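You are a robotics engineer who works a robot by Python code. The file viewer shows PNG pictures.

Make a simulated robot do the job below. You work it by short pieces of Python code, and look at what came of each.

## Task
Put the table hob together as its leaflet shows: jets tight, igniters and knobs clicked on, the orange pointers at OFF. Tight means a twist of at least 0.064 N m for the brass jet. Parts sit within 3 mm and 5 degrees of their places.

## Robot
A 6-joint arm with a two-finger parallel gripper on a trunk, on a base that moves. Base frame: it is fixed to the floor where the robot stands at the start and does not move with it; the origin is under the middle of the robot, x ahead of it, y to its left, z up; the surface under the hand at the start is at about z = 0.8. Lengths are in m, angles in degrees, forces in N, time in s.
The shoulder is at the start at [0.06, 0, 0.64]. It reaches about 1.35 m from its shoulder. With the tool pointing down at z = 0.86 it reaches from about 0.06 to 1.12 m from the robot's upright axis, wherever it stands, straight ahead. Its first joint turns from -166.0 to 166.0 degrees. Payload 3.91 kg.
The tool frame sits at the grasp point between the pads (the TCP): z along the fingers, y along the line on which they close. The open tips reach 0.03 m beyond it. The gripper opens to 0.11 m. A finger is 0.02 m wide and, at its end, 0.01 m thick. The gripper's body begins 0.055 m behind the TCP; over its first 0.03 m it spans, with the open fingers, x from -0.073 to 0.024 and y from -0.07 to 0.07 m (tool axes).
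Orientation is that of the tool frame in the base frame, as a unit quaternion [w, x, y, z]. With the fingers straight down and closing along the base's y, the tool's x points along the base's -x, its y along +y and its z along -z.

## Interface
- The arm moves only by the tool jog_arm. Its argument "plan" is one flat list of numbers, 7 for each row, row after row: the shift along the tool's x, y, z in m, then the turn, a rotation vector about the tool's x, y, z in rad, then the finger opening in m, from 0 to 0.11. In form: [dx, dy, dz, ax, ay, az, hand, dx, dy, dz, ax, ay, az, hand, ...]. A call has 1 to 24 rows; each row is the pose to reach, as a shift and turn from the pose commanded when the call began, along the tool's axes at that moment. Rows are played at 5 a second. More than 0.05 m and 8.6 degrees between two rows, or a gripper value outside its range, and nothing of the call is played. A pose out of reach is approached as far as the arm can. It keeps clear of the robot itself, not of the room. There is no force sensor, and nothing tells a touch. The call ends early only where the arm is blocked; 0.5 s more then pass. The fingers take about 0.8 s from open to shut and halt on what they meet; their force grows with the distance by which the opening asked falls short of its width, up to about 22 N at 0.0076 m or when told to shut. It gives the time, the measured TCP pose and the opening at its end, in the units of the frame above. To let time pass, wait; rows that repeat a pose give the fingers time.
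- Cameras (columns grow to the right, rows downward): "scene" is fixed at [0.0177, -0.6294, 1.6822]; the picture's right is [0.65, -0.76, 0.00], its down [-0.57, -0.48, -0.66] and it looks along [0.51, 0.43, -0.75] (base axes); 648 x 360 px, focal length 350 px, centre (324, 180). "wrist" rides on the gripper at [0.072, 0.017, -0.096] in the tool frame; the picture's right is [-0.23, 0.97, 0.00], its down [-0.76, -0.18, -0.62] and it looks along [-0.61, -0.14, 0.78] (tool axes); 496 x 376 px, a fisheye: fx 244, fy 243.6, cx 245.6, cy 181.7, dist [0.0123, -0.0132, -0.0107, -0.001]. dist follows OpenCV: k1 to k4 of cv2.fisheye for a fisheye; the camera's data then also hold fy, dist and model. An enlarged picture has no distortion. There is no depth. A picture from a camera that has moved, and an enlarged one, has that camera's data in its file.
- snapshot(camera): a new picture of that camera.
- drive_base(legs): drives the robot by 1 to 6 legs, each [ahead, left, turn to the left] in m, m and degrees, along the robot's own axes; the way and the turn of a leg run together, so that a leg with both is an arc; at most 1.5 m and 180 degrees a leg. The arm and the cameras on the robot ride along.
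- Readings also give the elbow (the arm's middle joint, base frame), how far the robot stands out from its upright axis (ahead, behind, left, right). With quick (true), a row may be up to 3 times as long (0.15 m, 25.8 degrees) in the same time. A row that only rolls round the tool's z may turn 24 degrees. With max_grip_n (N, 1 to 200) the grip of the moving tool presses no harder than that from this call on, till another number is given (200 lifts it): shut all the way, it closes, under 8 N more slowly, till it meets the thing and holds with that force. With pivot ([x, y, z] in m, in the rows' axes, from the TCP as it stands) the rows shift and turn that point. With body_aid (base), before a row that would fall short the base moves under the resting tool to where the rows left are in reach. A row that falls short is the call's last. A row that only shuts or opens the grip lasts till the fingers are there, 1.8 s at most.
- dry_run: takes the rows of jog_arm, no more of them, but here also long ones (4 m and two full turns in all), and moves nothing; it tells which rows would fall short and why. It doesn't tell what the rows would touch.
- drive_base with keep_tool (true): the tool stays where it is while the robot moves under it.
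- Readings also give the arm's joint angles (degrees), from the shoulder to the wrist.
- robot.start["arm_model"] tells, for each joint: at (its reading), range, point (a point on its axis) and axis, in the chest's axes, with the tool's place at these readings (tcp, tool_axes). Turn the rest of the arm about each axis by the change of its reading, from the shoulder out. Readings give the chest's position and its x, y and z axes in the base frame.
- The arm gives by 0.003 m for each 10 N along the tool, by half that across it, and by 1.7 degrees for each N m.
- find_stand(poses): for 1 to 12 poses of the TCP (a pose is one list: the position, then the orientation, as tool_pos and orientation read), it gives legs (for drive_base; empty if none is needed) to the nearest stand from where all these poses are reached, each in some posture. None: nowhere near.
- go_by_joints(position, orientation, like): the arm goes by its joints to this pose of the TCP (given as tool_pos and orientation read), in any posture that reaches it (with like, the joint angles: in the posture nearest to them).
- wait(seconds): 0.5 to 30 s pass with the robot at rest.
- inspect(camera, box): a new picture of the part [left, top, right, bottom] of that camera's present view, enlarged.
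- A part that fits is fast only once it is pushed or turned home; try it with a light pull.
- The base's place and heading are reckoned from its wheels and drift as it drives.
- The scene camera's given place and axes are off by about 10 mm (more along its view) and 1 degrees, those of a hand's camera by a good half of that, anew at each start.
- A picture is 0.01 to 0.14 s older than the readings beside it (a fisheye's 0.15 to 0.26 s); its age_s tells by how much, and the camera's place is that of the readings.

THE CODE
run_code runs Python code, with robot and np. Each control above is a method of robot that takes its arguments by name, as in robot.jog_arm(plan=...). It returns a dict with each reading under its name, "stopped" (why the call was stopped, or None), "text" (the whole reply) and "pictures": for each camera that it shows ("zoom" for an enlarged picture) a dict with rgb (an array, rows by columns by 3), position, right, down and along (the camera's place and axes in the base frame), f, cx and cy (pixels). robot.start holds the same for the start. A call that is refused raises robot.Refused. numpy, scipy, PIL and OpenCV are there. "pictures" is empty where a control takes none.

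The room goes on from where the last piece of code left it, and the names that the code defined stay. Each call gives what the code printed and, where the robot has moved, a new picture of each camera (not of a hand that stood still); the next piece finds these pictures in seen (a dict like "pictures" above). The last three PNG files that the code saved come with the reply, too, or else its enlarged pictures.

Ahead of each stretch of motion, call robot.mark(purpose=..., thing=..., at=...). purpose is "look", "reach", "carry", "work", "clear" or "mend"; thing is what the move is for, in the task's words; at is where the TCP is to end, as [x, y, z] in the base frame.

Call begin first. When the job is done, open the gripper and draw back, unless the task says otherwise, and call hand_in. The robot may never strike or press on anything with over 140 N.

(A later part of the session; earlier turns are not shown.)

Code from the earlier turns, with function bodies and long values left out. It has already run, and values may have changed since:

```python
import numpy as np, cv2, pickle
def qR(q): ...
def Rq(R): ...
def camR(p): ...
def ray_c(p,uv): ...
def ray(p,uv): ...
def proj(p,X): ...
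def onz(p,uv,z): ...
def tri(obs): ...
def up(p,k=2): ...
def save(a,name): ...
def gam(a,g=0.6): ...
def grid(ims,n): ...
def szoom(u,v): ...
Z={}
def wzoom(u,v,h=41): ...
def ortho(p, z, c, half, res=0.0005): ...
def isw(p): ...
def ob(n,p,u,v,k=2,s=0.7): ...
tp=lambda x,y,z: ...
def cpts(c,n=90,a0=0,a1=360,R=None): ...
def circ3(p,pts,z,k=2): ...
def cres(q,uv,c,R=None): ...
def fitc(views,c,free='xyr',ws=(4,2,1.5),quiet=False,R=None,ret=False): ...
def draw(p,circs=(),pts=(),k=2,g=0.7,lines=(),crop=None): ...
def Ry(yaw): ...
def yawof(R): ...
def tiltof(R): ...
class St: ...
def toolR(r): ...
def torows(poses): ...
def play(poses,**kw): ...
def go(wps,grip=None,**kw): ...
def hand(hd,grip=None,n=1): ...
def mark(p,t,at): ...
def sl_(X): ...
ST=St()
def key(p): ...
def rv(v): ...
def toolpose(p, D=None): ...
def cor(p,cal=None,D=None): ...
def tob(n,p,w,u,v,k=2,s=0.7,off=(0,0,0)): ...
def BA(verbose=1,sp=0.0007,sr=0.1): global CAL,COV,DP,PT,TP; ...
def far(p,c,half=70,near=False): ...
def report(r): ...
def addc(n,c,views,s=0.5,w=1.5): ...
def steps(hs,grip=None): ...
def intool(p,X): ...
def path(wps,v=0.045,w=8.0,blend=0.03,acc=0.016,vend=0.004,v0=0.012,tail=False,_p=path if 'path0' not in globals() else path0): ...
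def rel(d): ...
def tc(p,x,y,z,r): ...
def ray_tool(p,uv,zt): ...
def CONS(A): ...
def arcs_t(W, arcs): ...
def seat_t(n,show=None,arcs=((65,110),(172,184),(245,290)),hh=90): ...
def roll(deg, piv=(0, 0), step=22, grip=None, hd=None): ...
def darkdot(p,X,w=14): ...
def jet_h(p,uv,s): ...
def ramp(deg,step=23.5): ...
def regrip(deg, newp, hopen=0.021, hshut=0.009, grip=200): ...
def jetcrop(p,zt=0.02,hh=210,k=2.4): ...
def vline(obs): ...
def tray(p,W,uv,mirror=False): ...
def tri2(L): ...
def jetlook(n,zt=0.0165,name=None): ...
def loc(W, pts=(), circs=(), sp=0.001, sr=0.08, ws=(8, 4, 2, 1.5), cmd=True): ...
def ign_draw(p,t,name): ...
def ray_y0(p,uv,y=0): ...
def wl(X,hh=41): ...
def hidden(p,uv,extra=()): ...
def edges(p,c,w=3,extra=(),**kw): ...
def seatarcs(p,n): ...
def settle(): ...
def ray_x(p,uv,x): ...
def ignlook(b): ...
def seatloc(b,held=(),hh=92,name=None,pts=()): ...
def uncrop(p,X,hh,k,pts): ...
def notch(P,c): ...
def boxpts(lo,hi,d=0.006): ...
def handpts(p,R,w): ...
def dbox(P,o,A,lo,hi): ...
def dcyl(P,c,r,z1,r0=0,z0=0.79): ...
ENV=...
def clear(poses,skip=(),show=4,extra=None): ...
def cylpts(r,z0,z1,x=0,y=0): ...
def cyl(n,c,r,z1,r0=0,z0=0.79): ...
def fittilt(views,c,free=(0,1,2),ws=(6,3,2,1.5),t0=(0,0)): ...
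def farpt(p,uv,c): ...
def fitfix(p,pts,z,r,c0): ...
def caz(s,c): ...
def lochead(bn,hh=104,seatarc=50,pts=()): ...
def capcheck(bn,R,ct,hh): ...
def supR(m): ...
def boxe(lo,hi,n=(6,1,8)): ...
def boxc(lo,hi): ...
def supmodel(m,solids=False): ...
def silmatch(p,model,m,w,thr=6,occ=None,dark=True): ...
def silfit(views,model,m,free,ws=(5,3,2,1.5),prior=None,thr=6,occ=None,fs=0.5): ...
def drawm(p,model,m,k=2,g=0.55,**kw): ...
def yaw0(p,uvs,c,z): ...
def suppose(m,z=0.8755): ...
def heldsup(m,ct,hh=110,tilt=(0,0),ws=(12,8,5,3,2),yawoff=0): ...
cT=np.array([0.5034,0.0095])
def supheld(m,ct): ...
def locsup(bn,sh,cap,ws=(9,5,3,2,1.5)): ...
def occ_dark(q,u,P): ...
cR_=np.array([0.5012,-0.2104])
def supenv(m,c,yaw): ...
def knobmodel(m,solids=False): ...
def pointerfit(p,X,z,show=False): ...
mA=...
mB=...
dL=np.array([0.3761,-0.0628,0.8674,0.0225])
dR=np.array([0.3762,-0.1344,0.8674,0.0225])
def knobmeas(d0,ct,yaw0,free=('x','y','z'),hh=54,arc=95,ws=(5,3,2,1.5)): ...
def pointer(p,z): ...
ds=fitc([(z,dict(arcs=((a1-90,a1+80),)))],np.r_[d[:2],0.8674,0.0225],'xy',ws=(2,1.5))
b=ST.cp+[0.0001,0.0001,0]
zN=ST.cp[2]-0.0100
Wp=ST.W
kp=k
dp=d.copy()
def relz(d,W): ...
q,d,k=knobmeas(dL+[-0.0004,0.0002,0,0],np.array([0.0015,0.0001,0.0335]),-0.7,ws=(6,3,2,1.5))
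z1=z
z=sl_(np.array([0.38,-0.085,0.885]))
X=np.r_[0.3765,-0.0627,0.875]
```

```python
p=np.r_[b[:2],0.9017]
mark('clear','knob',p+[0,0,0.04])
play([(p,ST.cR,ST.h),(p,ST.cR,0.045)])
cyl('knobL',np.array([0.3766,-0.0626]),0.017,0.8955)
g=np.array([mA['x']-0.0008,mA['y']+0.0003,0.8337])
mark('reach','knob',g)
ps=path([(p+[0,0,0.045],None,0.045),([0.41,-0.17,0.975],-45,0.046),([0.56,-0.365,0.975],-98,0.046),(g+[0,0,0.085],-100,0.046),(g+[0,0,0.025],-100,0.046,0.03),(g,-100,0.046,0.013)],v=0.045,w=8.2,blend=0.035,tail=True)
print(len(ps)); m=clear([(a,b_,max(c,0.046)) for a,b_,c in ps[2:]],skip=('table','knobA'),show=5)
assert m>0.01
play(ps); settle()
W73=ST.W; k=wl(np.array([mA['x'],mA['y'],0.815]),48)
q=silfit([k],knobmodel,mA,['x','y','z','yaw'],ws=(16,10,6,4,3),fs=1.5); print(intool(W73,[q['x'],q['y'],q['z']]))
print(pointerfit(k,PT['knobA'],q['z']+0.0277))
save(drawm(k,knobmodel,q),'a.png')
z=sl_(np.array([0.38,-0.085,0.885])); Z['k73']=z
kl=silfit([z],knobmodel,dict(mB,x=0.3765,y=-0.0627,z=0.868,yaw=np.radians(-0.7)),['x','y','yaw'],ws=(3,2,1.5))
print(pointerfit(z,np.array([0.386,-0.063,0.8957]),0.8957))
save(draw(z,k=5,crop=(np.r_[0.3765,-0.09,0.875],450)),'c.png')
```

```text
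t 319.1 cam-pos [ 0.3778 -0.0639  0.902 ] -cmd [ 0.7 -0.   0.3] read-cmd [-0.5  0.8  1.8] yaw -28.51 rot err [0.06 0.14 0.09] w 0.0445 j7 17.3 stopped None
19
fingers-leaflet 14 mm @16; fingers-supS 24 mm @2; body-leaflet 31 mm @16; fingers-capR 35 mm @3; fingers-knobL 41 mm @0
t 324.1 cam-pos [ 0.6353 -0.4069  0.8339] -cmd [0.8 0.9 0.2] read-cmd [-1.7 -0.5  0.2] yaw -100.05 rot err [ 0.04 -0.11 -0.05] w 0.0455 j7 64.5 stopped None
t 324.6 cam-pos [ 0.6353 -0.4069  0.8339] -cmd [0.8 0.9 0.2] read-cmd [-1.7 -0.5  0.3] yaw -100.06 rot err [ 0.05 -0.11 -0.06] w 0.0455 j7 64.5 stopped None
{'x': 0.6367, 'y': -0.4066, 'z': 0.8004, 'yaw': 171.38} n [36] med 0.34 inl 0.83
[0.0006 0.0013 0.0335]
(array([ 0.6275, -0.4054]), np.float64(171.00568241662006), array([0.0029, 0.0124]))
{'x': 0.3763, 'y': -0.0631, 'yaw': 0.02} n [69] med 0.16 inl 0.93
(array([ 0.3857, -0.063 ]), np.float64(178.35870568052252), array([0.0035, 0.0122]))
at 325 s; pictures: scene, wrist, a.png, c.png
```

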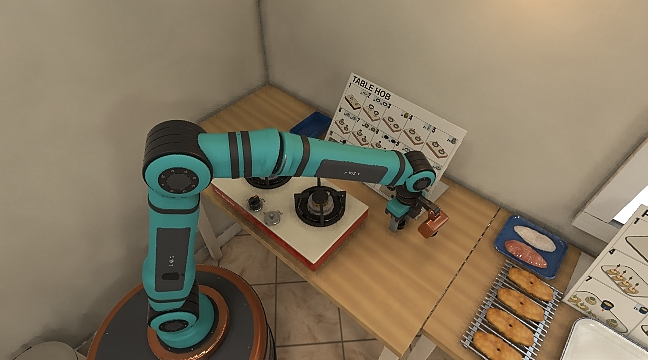

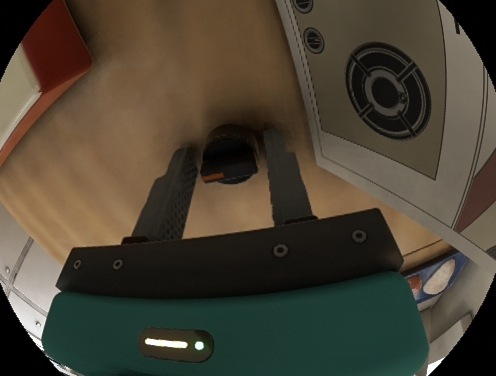

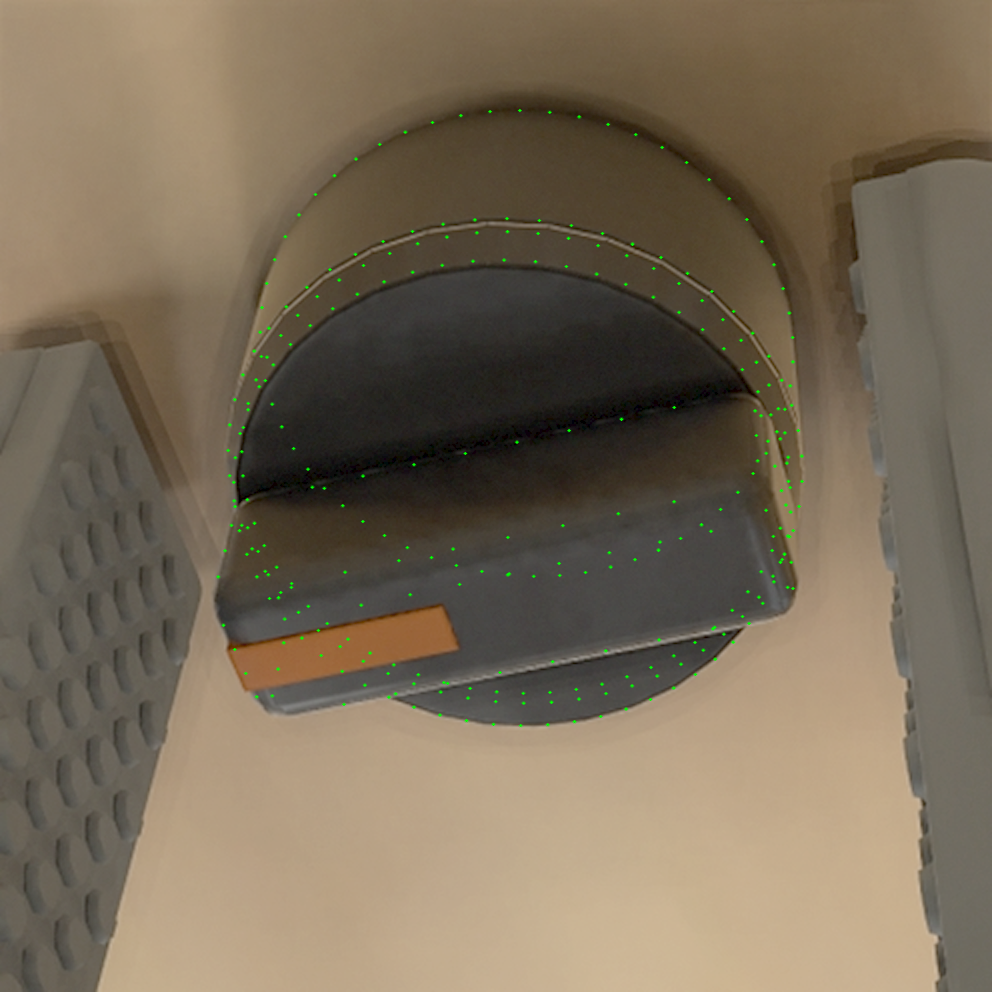

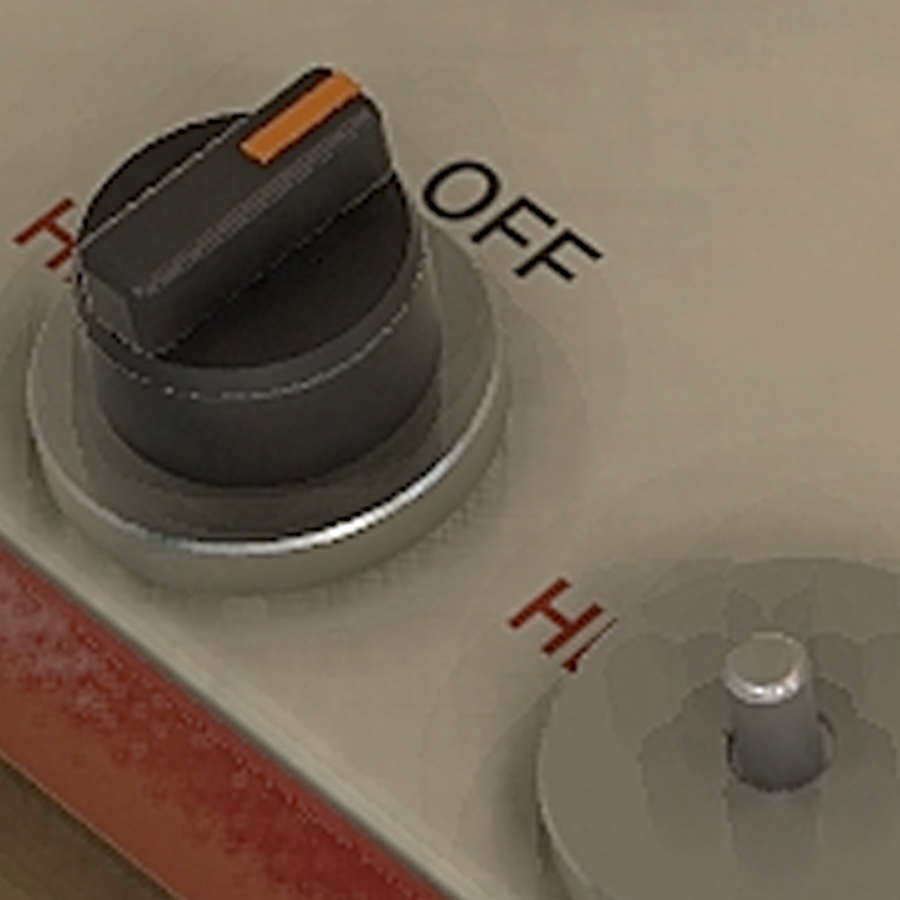

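```python
p=rel([0,0.0007,0])
play([(p,ST.cR,0.037),(p,ST.cR,0.031),(p,ST.cR,0.025)]); print(ST.w); ENV.pop('knobA')
ctK=np.array([0.0007,0,0.0337]); yk=-100+(359.3-171.0); Rt=Ry(yk)
tgt=np.r_[np.array([0.3760,-0.1355])-(Rt@ctK)[:2],0.9180]
mark('carry','knob',[tgt[0],tgt[1],0.9015])
ps=path([(p+[0,0,0.07],None,None),([0.56,-0.36,0.972],-70,None),([0.47,-0.26,0.988],10,None),([0.39,-0.155,0.978],80,None),(tgt+[0,0,0.03],yk,None),(tgt,yk,None,0.011)],v=0.042,w=15,blend=0.03,tail=True)
print(len(ps),yk); m=clear([(a,b_,0.034) for a,b_,_ in ps[:-3]],skip=('table',),extra=cylpts(0.017,0.007,0.034),show=4)
assert m>0.01 and len(ps)<=24
print(robot.dry_run(plan=torows(ps))['text'][:200])
play(ps,quick=True); settle()
q,d,k=knobmeas(dR,ctK,-0.7,ws=(8,5,3,2,1.5))
save(drawm(k,knobmodel,q,circs=[d]),'a.png')
z=sl_(np.array([0.38,-0.115,0.885])); a1=caz(z,d)
ds=fitc([(z,dict(arcs=((a1-80,a1+80),)))],np.r_[d[:2],0.8674,0.0225],'xy',ws=(3,2,1.5))
save(draw(z,[ds,np.r_[q['x'],q['y'],q['z']+0.0003,0.0169],np.r_[q['x'],q['y'],q['z']+0.0142,0.0169]],k=6,crop=(np.r_[d[:2],0.88],450)),'c.png')
```

```text
t 325.6 cam-pos [ 0.635  -0.4075  0.8339] -cmd [-0.2  0.4  0.2] read-cmd [-2.1  1.  -0.4] yaw -100.00 rot err [0.08 0.03 0.  ] w 0.0326 j7 64.5 stopped None
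0.0326
21 88.30000000000001
held-spR 22 mm @17; fingers-leaflet 25 mm @0; fingers-spR 29 mm @17; held-supS 32 mm @11
would fall short: row 16, 17, 18, 19, 20, 21 (row 16: joint 6 at its end (1 is at the shoulder); short by 0.006 m and 79.0 degrees; another posture of the arm reaches the last pose; with body_aid the 
t 330.8 cam-pos [ 0.3776 -0.1342  0.9181] -cmd [1.6 0.6 0.1] read-cmd [-0.   0.8  0.3] yaw 88.20 rot err [ 0.02  0.33 -0.1 ] w 0.0326 j7 -111.2 stopped None
t 331.3 cam-pos [ 0.3771 -0.134   0.9183] -cmd [1.1 0.8 0.3] read-cmd [-0.5  1.   0.4] yaw 88.20 rot err [ 0.01  0.33 -0.1 ] w 0.0326 j7 -111.2 stopped None
[ 0.3758 -0.1353  0.8697  0.0225] n 45 med px 0.10 inl 1.00
{'x': 0.3769, 'y': -0.1346, 'z': 0.8854} n [30] med 0.16 inl 1.00
knob in tool [0.0005 0.     0.033 ] knob-disc mm [ 1.04  0.77 15.65]
pointer az -1.5019505162141513 centre-axis [ 8.15 -0.13]
[ 0.3755 -0.1358  0.8674  0.0225] n 50 med px 0.19 inl 0.96
at 331 s; pictures: scene, wrist, a.png, c.png
```

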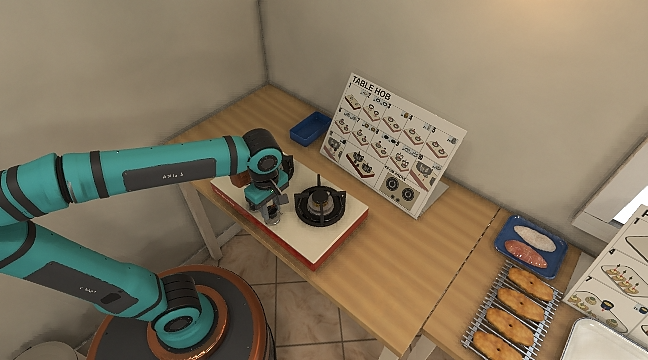

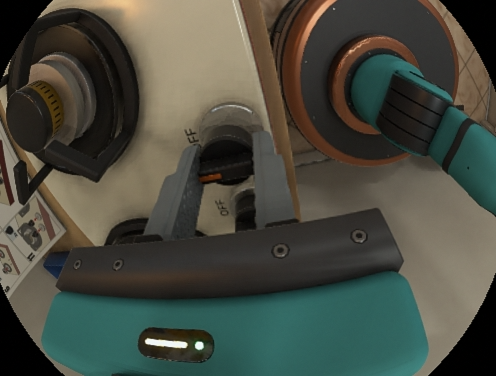

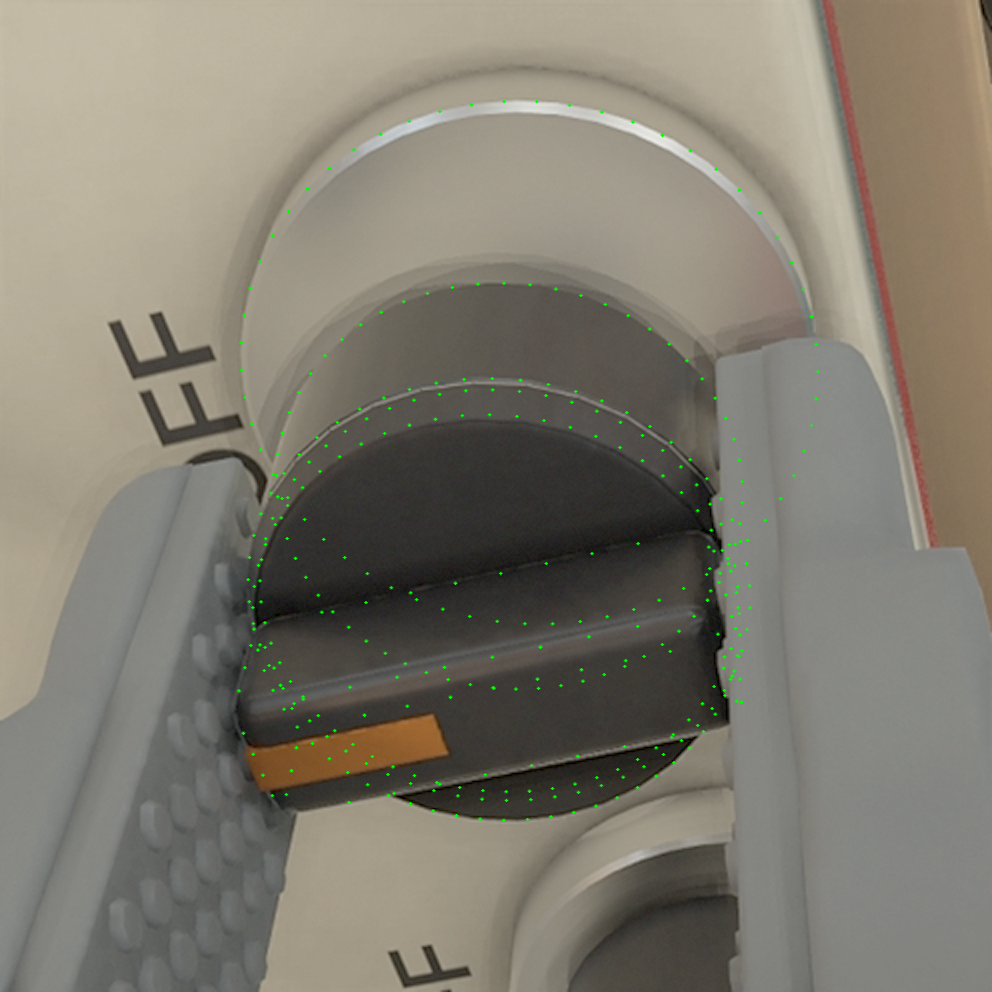

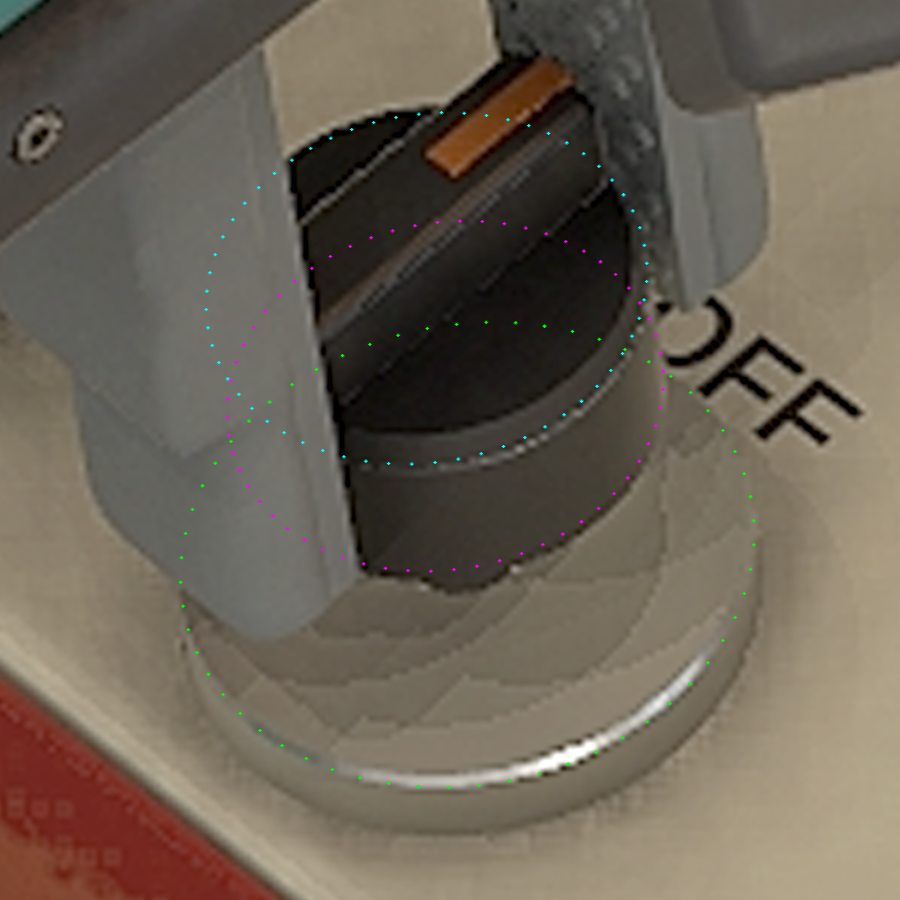

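```python
a0=caz(k,d)
do=fitc([(k,dict(arcs=((a0-85,a0+76),),sign=-1))],np.r_[d[0]-0.0003,d[1]+0.0013,0.8672,0.023],'xyz',ws=(2,1.5,1.2))
di=fitc([(k,dict(arcs=((a0-50,a0+60),),sign=1))],np.r_[do[:2],do[2]+0.0005,0.0225],'xy',ws=(1.5,1.2))
print('knob-disc',np.round((np.array([q['x'],q['y'],q['z']])-(do[:3]+[0,0,0.0005]))*1000,2))
for r_ in (0.0224,):
    di2=fitc([(k,dict(arcs=((a0-85,a0+76),),sign=1))],np.r_[di[:3],0.0225],'xyz',ws=(1.2,1.2)); print('knob-disc',np.round((np.array([q['x'],q['y'],q['z']])-di2[:3])*1000,2))
ds=fitc([(z,dict(arcs=((a1-60,a1+60),),sign=-1))],np.r_[0.3759,-0.1350,0.8669,0.023],'xy',ws=(2,1.5))
ks=fitc([(z,dict(arcs=((a1-25,a1-10),(a1+25,a1+85)),sign=1))],np.r_[q['x'],q['y'],0.8848,0.0169],'xy',ws=(2,1.5))
print('scene knob-disc',(ks-ds)[:2]*1000)
save(draw(z,[ds,ks,np.r_[ds[:2],0.8674,0.0053]],k=6,crop=(np.r_[d[:2],0.88],450)),'c.png')
zz=Z['k73']; dz_=fitc([(zz,dict(arcs=((a1-60,a1+60),),sign=-1))],ds,'xy',ws=(2,1.5))
save(draw(zz,[dz_,np.r_[dz_[:2],0.881,0.003],np.r_[dz_[:2],0.8674,0.004]],k=10,crop=(np.r_[d[:2],0.872],450)),'a.png')
```

```text
[ 0.375  -0.1365  0.8747  0.023 ] n 21 med px 0.17 inl 1.00
[ 0.375  -0.1363  0.8752  0.0225] n 24 med px 0.30 inl 0.92
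knob-disc [ 1.92  1.9  10.14]
[ 0.3754 -0.1354  0.8723  0.0225] n 26 med px 0.22 inl 0.88
knob-disc [ 1.48  0.82 13.03]
[ 0.3758 -0.1349  0.8669  0.023 ] n 30 med px 0.07 inl 1.00
[ 0.3765 -0.1349  0.8848  0.0169] n 25 med px 0.21 inl 0.80
scene knob-disc [0.7207 0.0607]
[ 0.3758 -0.135   0.8669  0.023 ] n 35 med px 0.06 inl 1.00
at 331 s; pictures: c.png, a.png
```

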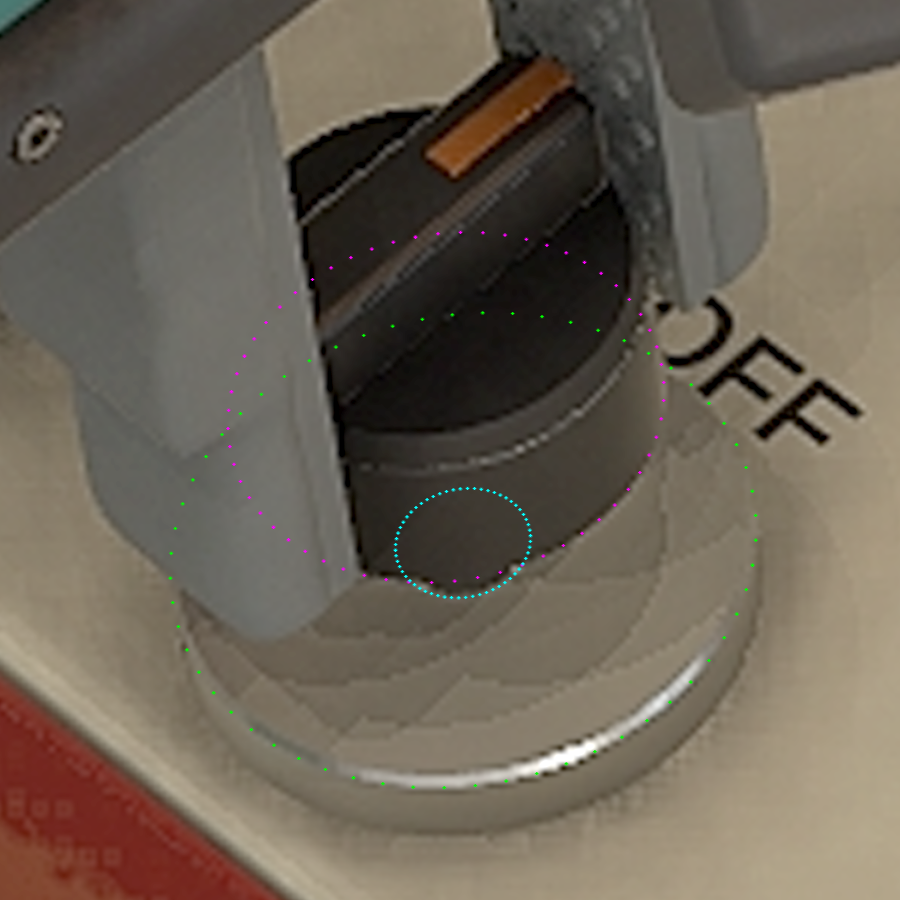

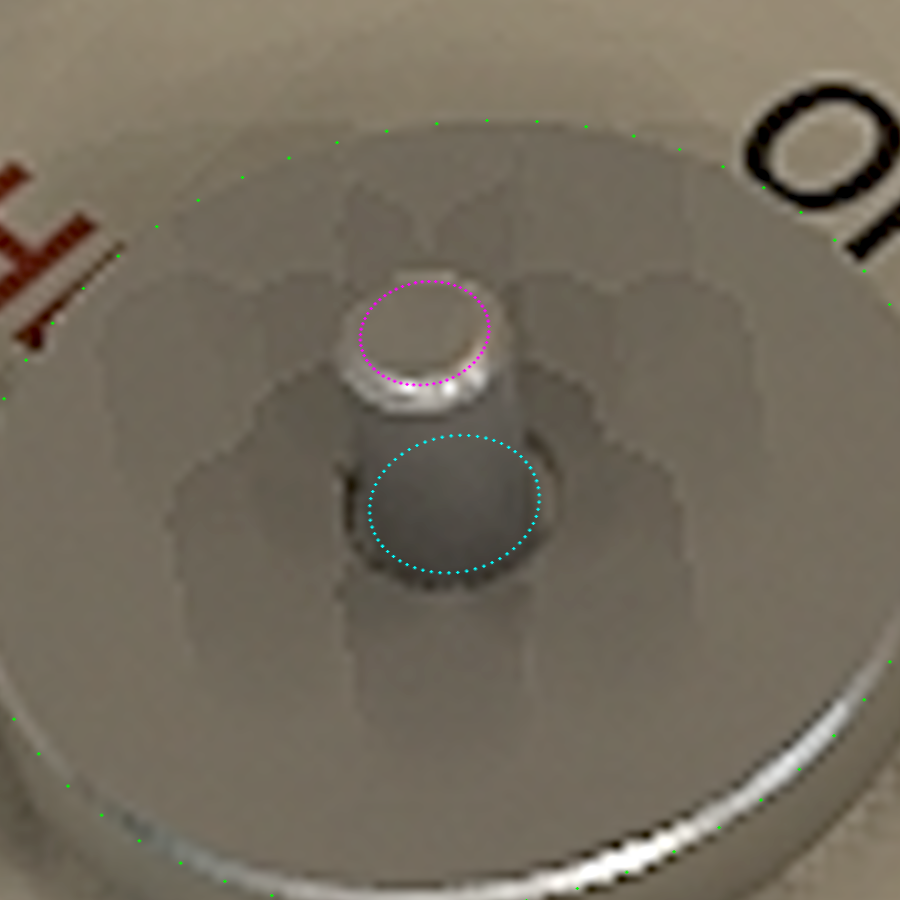

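```python
def knobscene(zk):
    z=sl_(np.array([0.38,-0.115,0.885])); a1=caz(z,dR)
    ds=fitc([(z,dict(arcs=((a1-60,a1+60),),sign=-1))],np.r_[0.3758,-0.1349,0.8669,0.023],'xy',ws=(2,1.5))
    save(draw(z,[ds,np.r_[ds[:2],zk+0.0003,0.0169],np.r_[ds[:2],zk+0.0142,0.0169]],k=6,crop=(np.r_[ds[:2],0.88],450)),'c.png'); return z
b=ST.cp+[-0.0008,0.0,0]; yk2=yk+0.4; R2=Ry(yk2)
play([(b+[0,0,dz],R2,ST.h) for dz in (-0.0008,-0.0028,-0.005,-0.0068,-0.0075)]); settle()
W=ST.W; T,R=toolpose(W); c=T+R@np.array([0.0005,0,0.033]); k=wl(tc(W,0.0005,0,0.029,0)[:3],54)
q=silfit([k],knobmodel,dict(mB,x=c[0],y=c[1],z=c[2],yaw=np.radians(-0.7)),['x','y','z'],ws=(5,3,2,1.5),fs=0.8); print('in tool',intool(W,[q['x'],q['y'],q['z']]))
q2=silfit([k],knobmodel,q,['x','y','z','yaw'],ws=(2,1.5),fs=0.8)
save(drawm(k,knobmodel,q),'a.png'); z=knobscene(0.8848-0.0075)
```

```text
t 332.5 cam-pos [ 0.3752 -0.1359  0.9118] -cmd [ 0.  -1.1  1.3] read-cmd [ 0.1 -0.6  1. ] yaw 88.78 rot err [ 0.36 -0.12  0.08] w 0.0326 j7 -112.3 stopped None
t 333.0 cam-pos [ 0.3753 -0.1359  0.9117] -cmd [ 0.1 -1.1  1.2] read-cmd [ 0.1 -0.6  0.9] yaw 88.77 rot err [ 0.35 -0.13  0.07] w 0.0326 j7 -112.3 stopped None
{'x': 0.3752, 'y': -0.137, 'z': 0.8797} n [25] med 0.26 inl 0.88
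in tool [0.0013 0.0002 0.032 ]
{'x': 0.3753, 'y': -0.1368, 'z': 0.8794, 'yaw': -0.04} n [27] med 0.28 inl 0.96
[ 0.3758 -0.135   0.8669  0.023 ] n 31 med px 0.06 inl 0.94
at 333 s; pictures: scene, wrist, a.png, c.png
```

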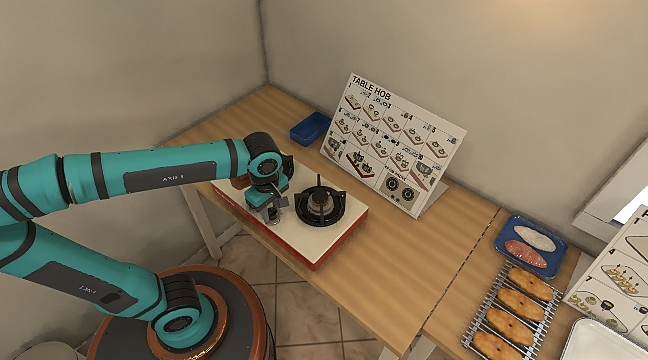

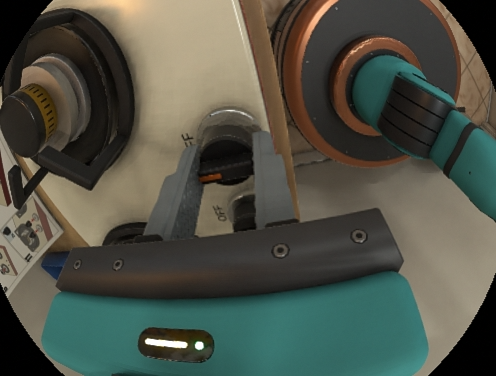

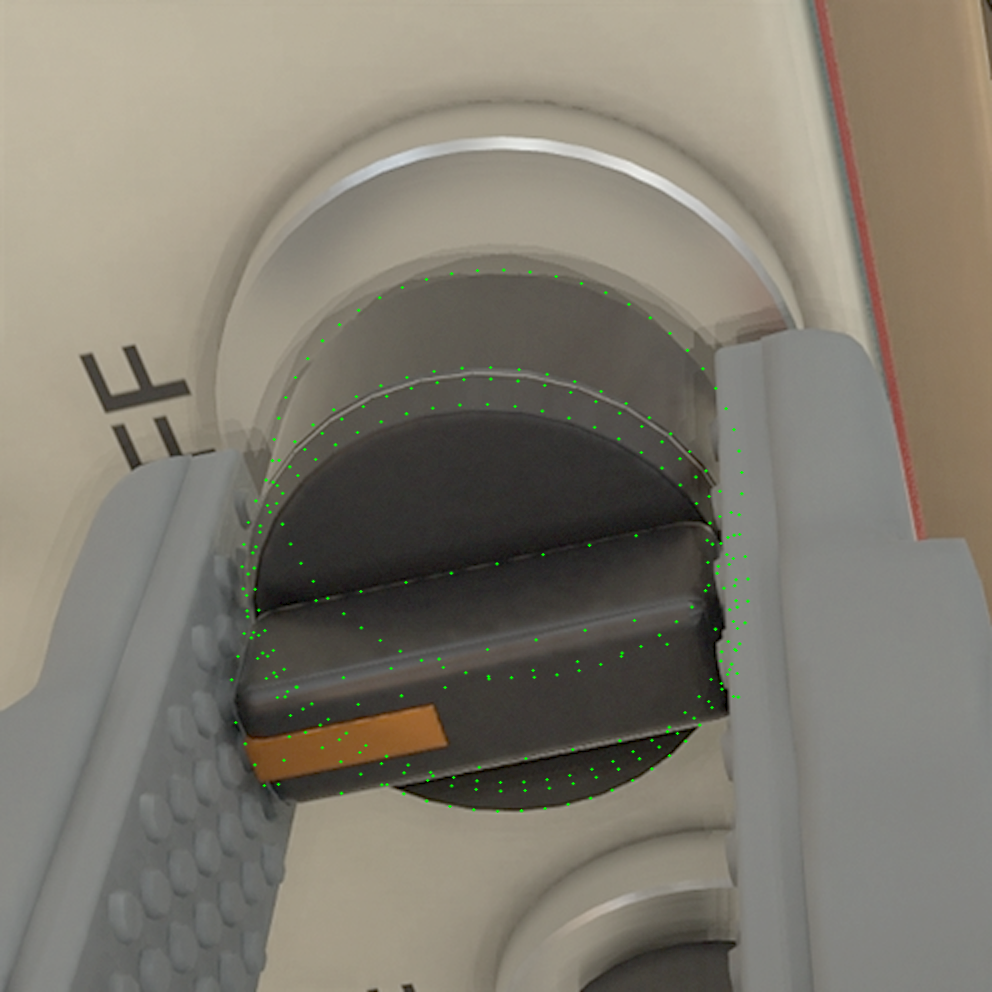

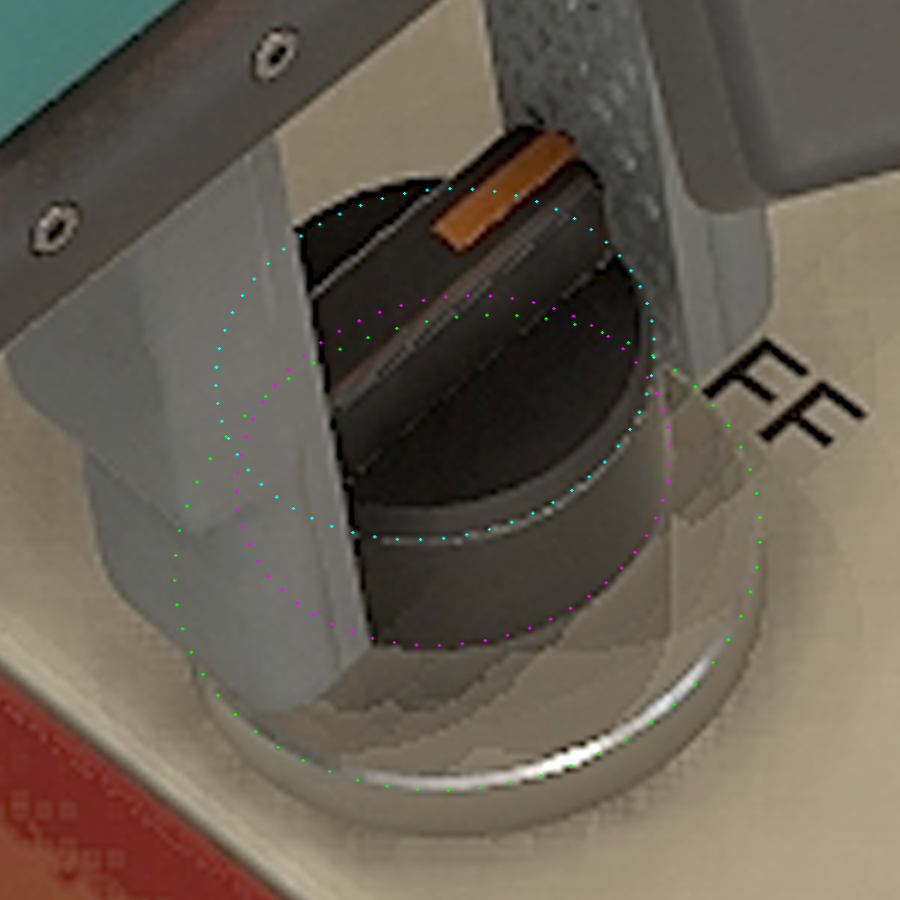

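```python
b=ST.cp.copy(); zN=b[2]-0.0096; print(zN)
mark('work','knob',[b[0],b[1],zN])
play([(np.r_[b[:2],z_],ST.cR,ST.h) for z_ in (b[2]-0.003,b[2]-0.0063,zN+0.0005,zN-0.0015,zN-0.003,zN-0.0042)]); settle()
Wp=ST.W; kp=wl(tc(Wp,0.0005,0,0.029,0)[:3],54); zp=knobscene(0.8678); zact=0.5*(ST.p[2]+ST.r['tool_pos'][2]); print('held at',zact)
save(draw(kp),'a.png')
```

```text
0.9009
t 334.4 cam-pos [ 0.3756 -0.1369  0.9016] -cmd [ 0.4 -2.1  4.9] read-cmd [-0.3  0.5  5.5] yaw 88.89 rot err [ 0.16 -0.27  0.19] w 0.0326 j7 -112.1 stopped None
t 334.9 cam-pos [ 0.3756 -0.1368  0.9017] -cmd [ 0.3 -2.   5. ] read-cmd [-0.3  0.5  5.5] yaw 88.91 rot err [ 0.19 -0.36  0.21] w 0.0326 j7 -112.2 stopped None
[ 0.3758 -0.135   0.8669  0.023 ] n 31 med px 0.06 inl 0.94
held at 0.901928362048759
at 335 s; pictures: scene, wrist, c.png, a.png
```

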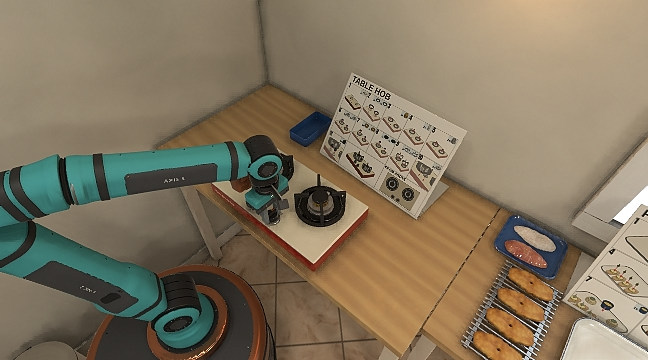

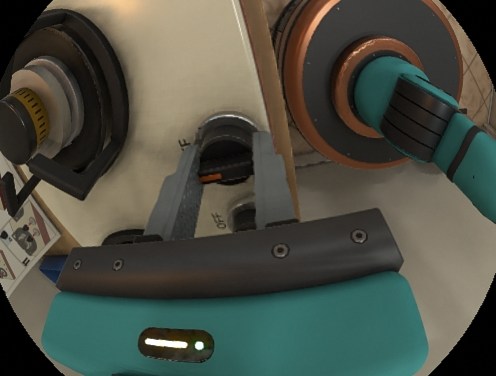

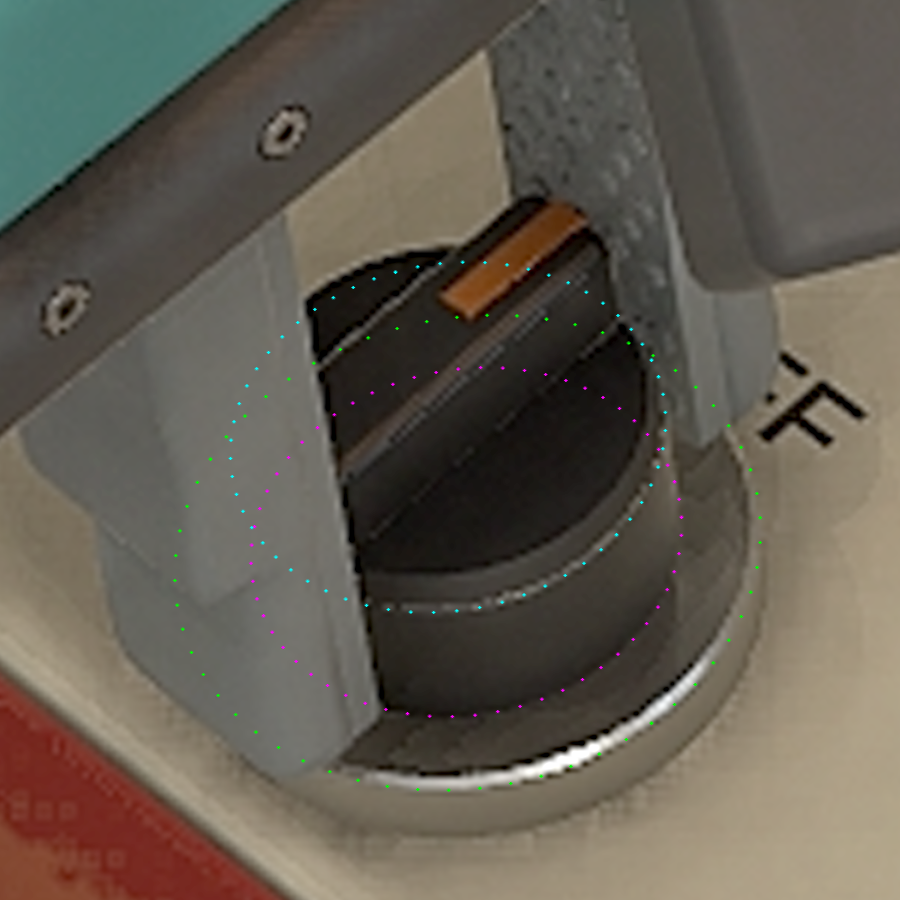

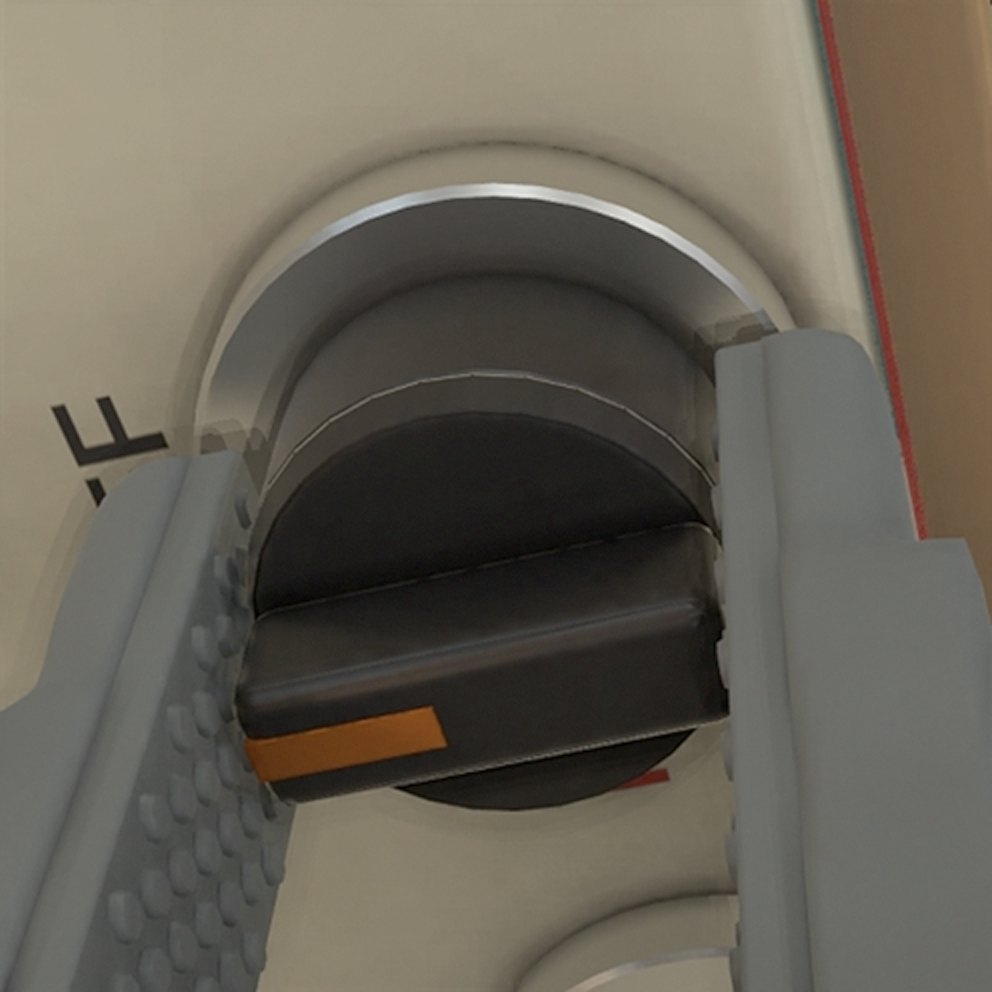

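```python
play([(np.r_[b[:2],z_],ST.cR,ST.h) for z_ in (0.9005,0.9030,0.9043)]); settle()
k=wl(tc(ST.W,0.0005,0,0.029,0)[:3],54); z=knobscene(0.8678)
def gray(p): return p['rgb'].astype(np.float32).mean(2)
print('scene shift px',cv2.phaseCorrelate(gray(zp)[130:230,290:370],gray(z)[130:230,290:370]))
print('wrist shift px (disc edge, OFF)',cv2.phaseCorrelate(gray(kp)[60:130,100:400],gray(k)[60:130,100:400]))
save(grid([draw(kp,k=1),draw(k,k=1)],2),'a.png')
```

```text
t 335.7 cam-pos [ 0.3756 -0.1369  0.9017] -cmd [ 0.4 -2.1 -2.6] read-cmd [-0.2  0.5 -2.1] yaw 88.90 rot err [ 0.21 -0.27  0.2 ] w 0.0326 j7 -112.1 stopped None
t 336.2 cam-pos [ 0.3757 -0.1369  0.9017] -cmd [ 0.5 -2.1 -2.6] read-cmd [-0.3  0.5 -2.1] yaw 88.89 rot err [ 0.22 -0.35  0.19] w 0.0326 j7 -112.1 stopped None
[ 0.3758 -0.135   0.8669  0.023 ] n 33 med px 0.07 inl 0.91
scene shift px ((-0.010503496480808394, 0.05693135187343756), 0.9736171361207963)
wrist shift px (disc edge, OFF) ((0.31911823057041033, -0.049335518251503174), 0.9421351084885774)
at 336 s; pictures: scene, wrist, c.png, a.png
```

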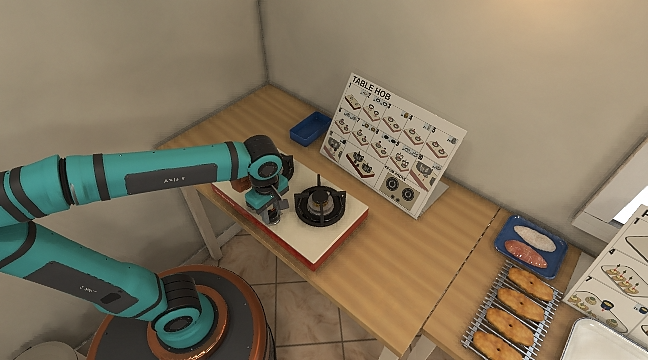

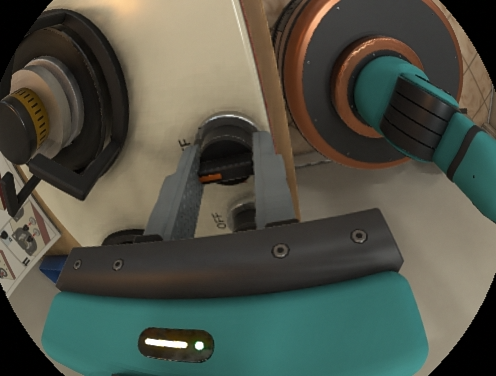

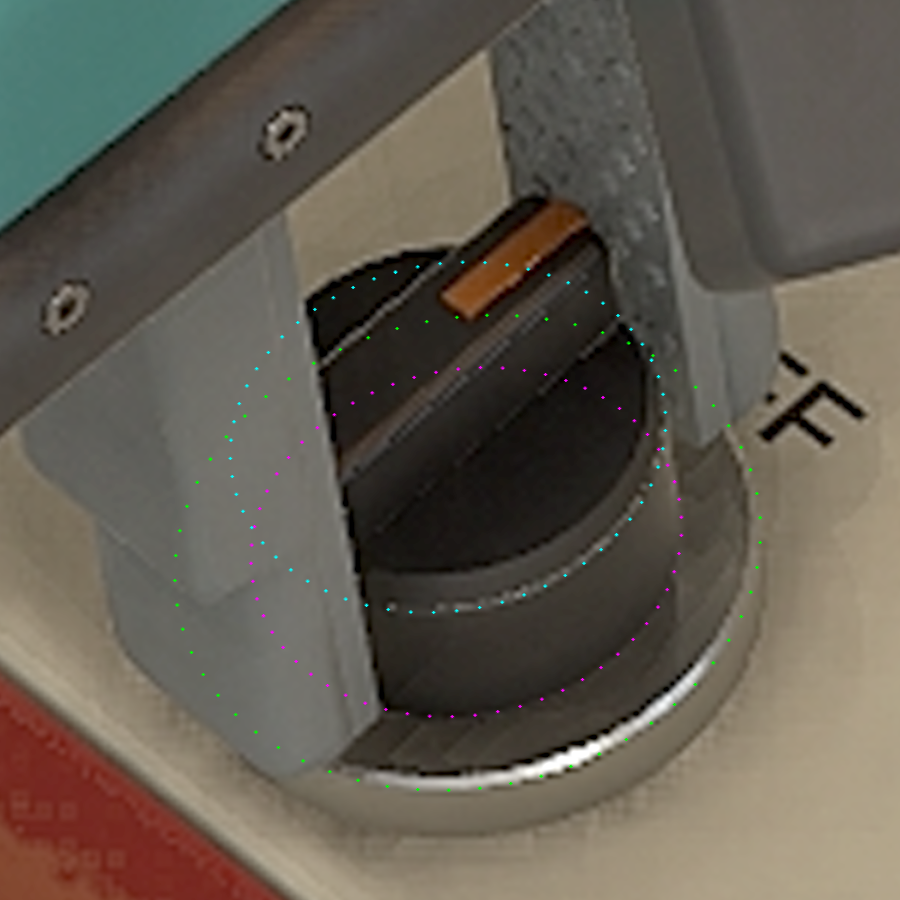

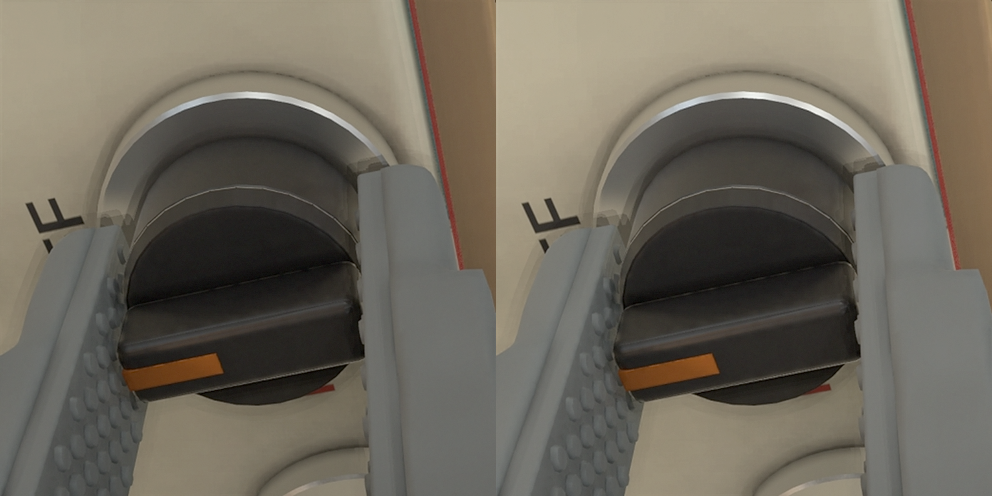

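```python
p=np.r_[b[:2],0.9018]; e=np.array([0.368,-0.125,1.07])
mark('clear','knob',e)
play([(p,ST.cR,ST.h),(p,ST.cR,0.046)])
go([(p+[0,0,0.05],None,0.046),(e,None,0.075)],v=0.04,blend=0.02); settle()
WF=ST.W
zk=sl_(np.array([0.38,-0.10,0.88])); zr=sl_(np.r_[cR_,0.89])
wk=wl(np.array([0.38,-0.10,0.88]),50); wlf=wl(np.r_[cT,0.89],64); wr=wl(np.r_[cR_,0.89],80)
save(draw(zk),'a.png'); save(draw(zr),'b.png'); save(grid([draw(wk,k=1),draw(wlf,k=1),draw(wr,k=1)],3),'c.png')
```

```text
t 336.9 cam-pos [ 0.3743 -0.1356  0.9038] -cmd [-0.9 -0.8  2. ] read-cmd [-0.8  0.4  1.1] yaw 88.76 rot err [-0.08  0.13  0.06] w 0.0466 j7 -111.7 stopped None
t 338.7 cam-pos [ 0.3697 -0.1248  1.0698] -cmd [ 1.7  0.2 -0.2] read-cmd [0.5 1.6 0.8] yaw 88.86 rot err [-0.09  0.2   0.16] w 0.0747 j7 -110.6 stopped None
t 339.2 cam-pos [ 0.3698 -0.1249  1.0695] -cmd [ 1.8  0.1 -0.5] read-cmd [0.7 1.5 0.5] yaw 88.86 rot err [-0.08  0.24  0.16] w 0.0747 j7 -110.6 stopped None
at 339 s; pictures: scene, wrist, a.png, b.png, c.png
```

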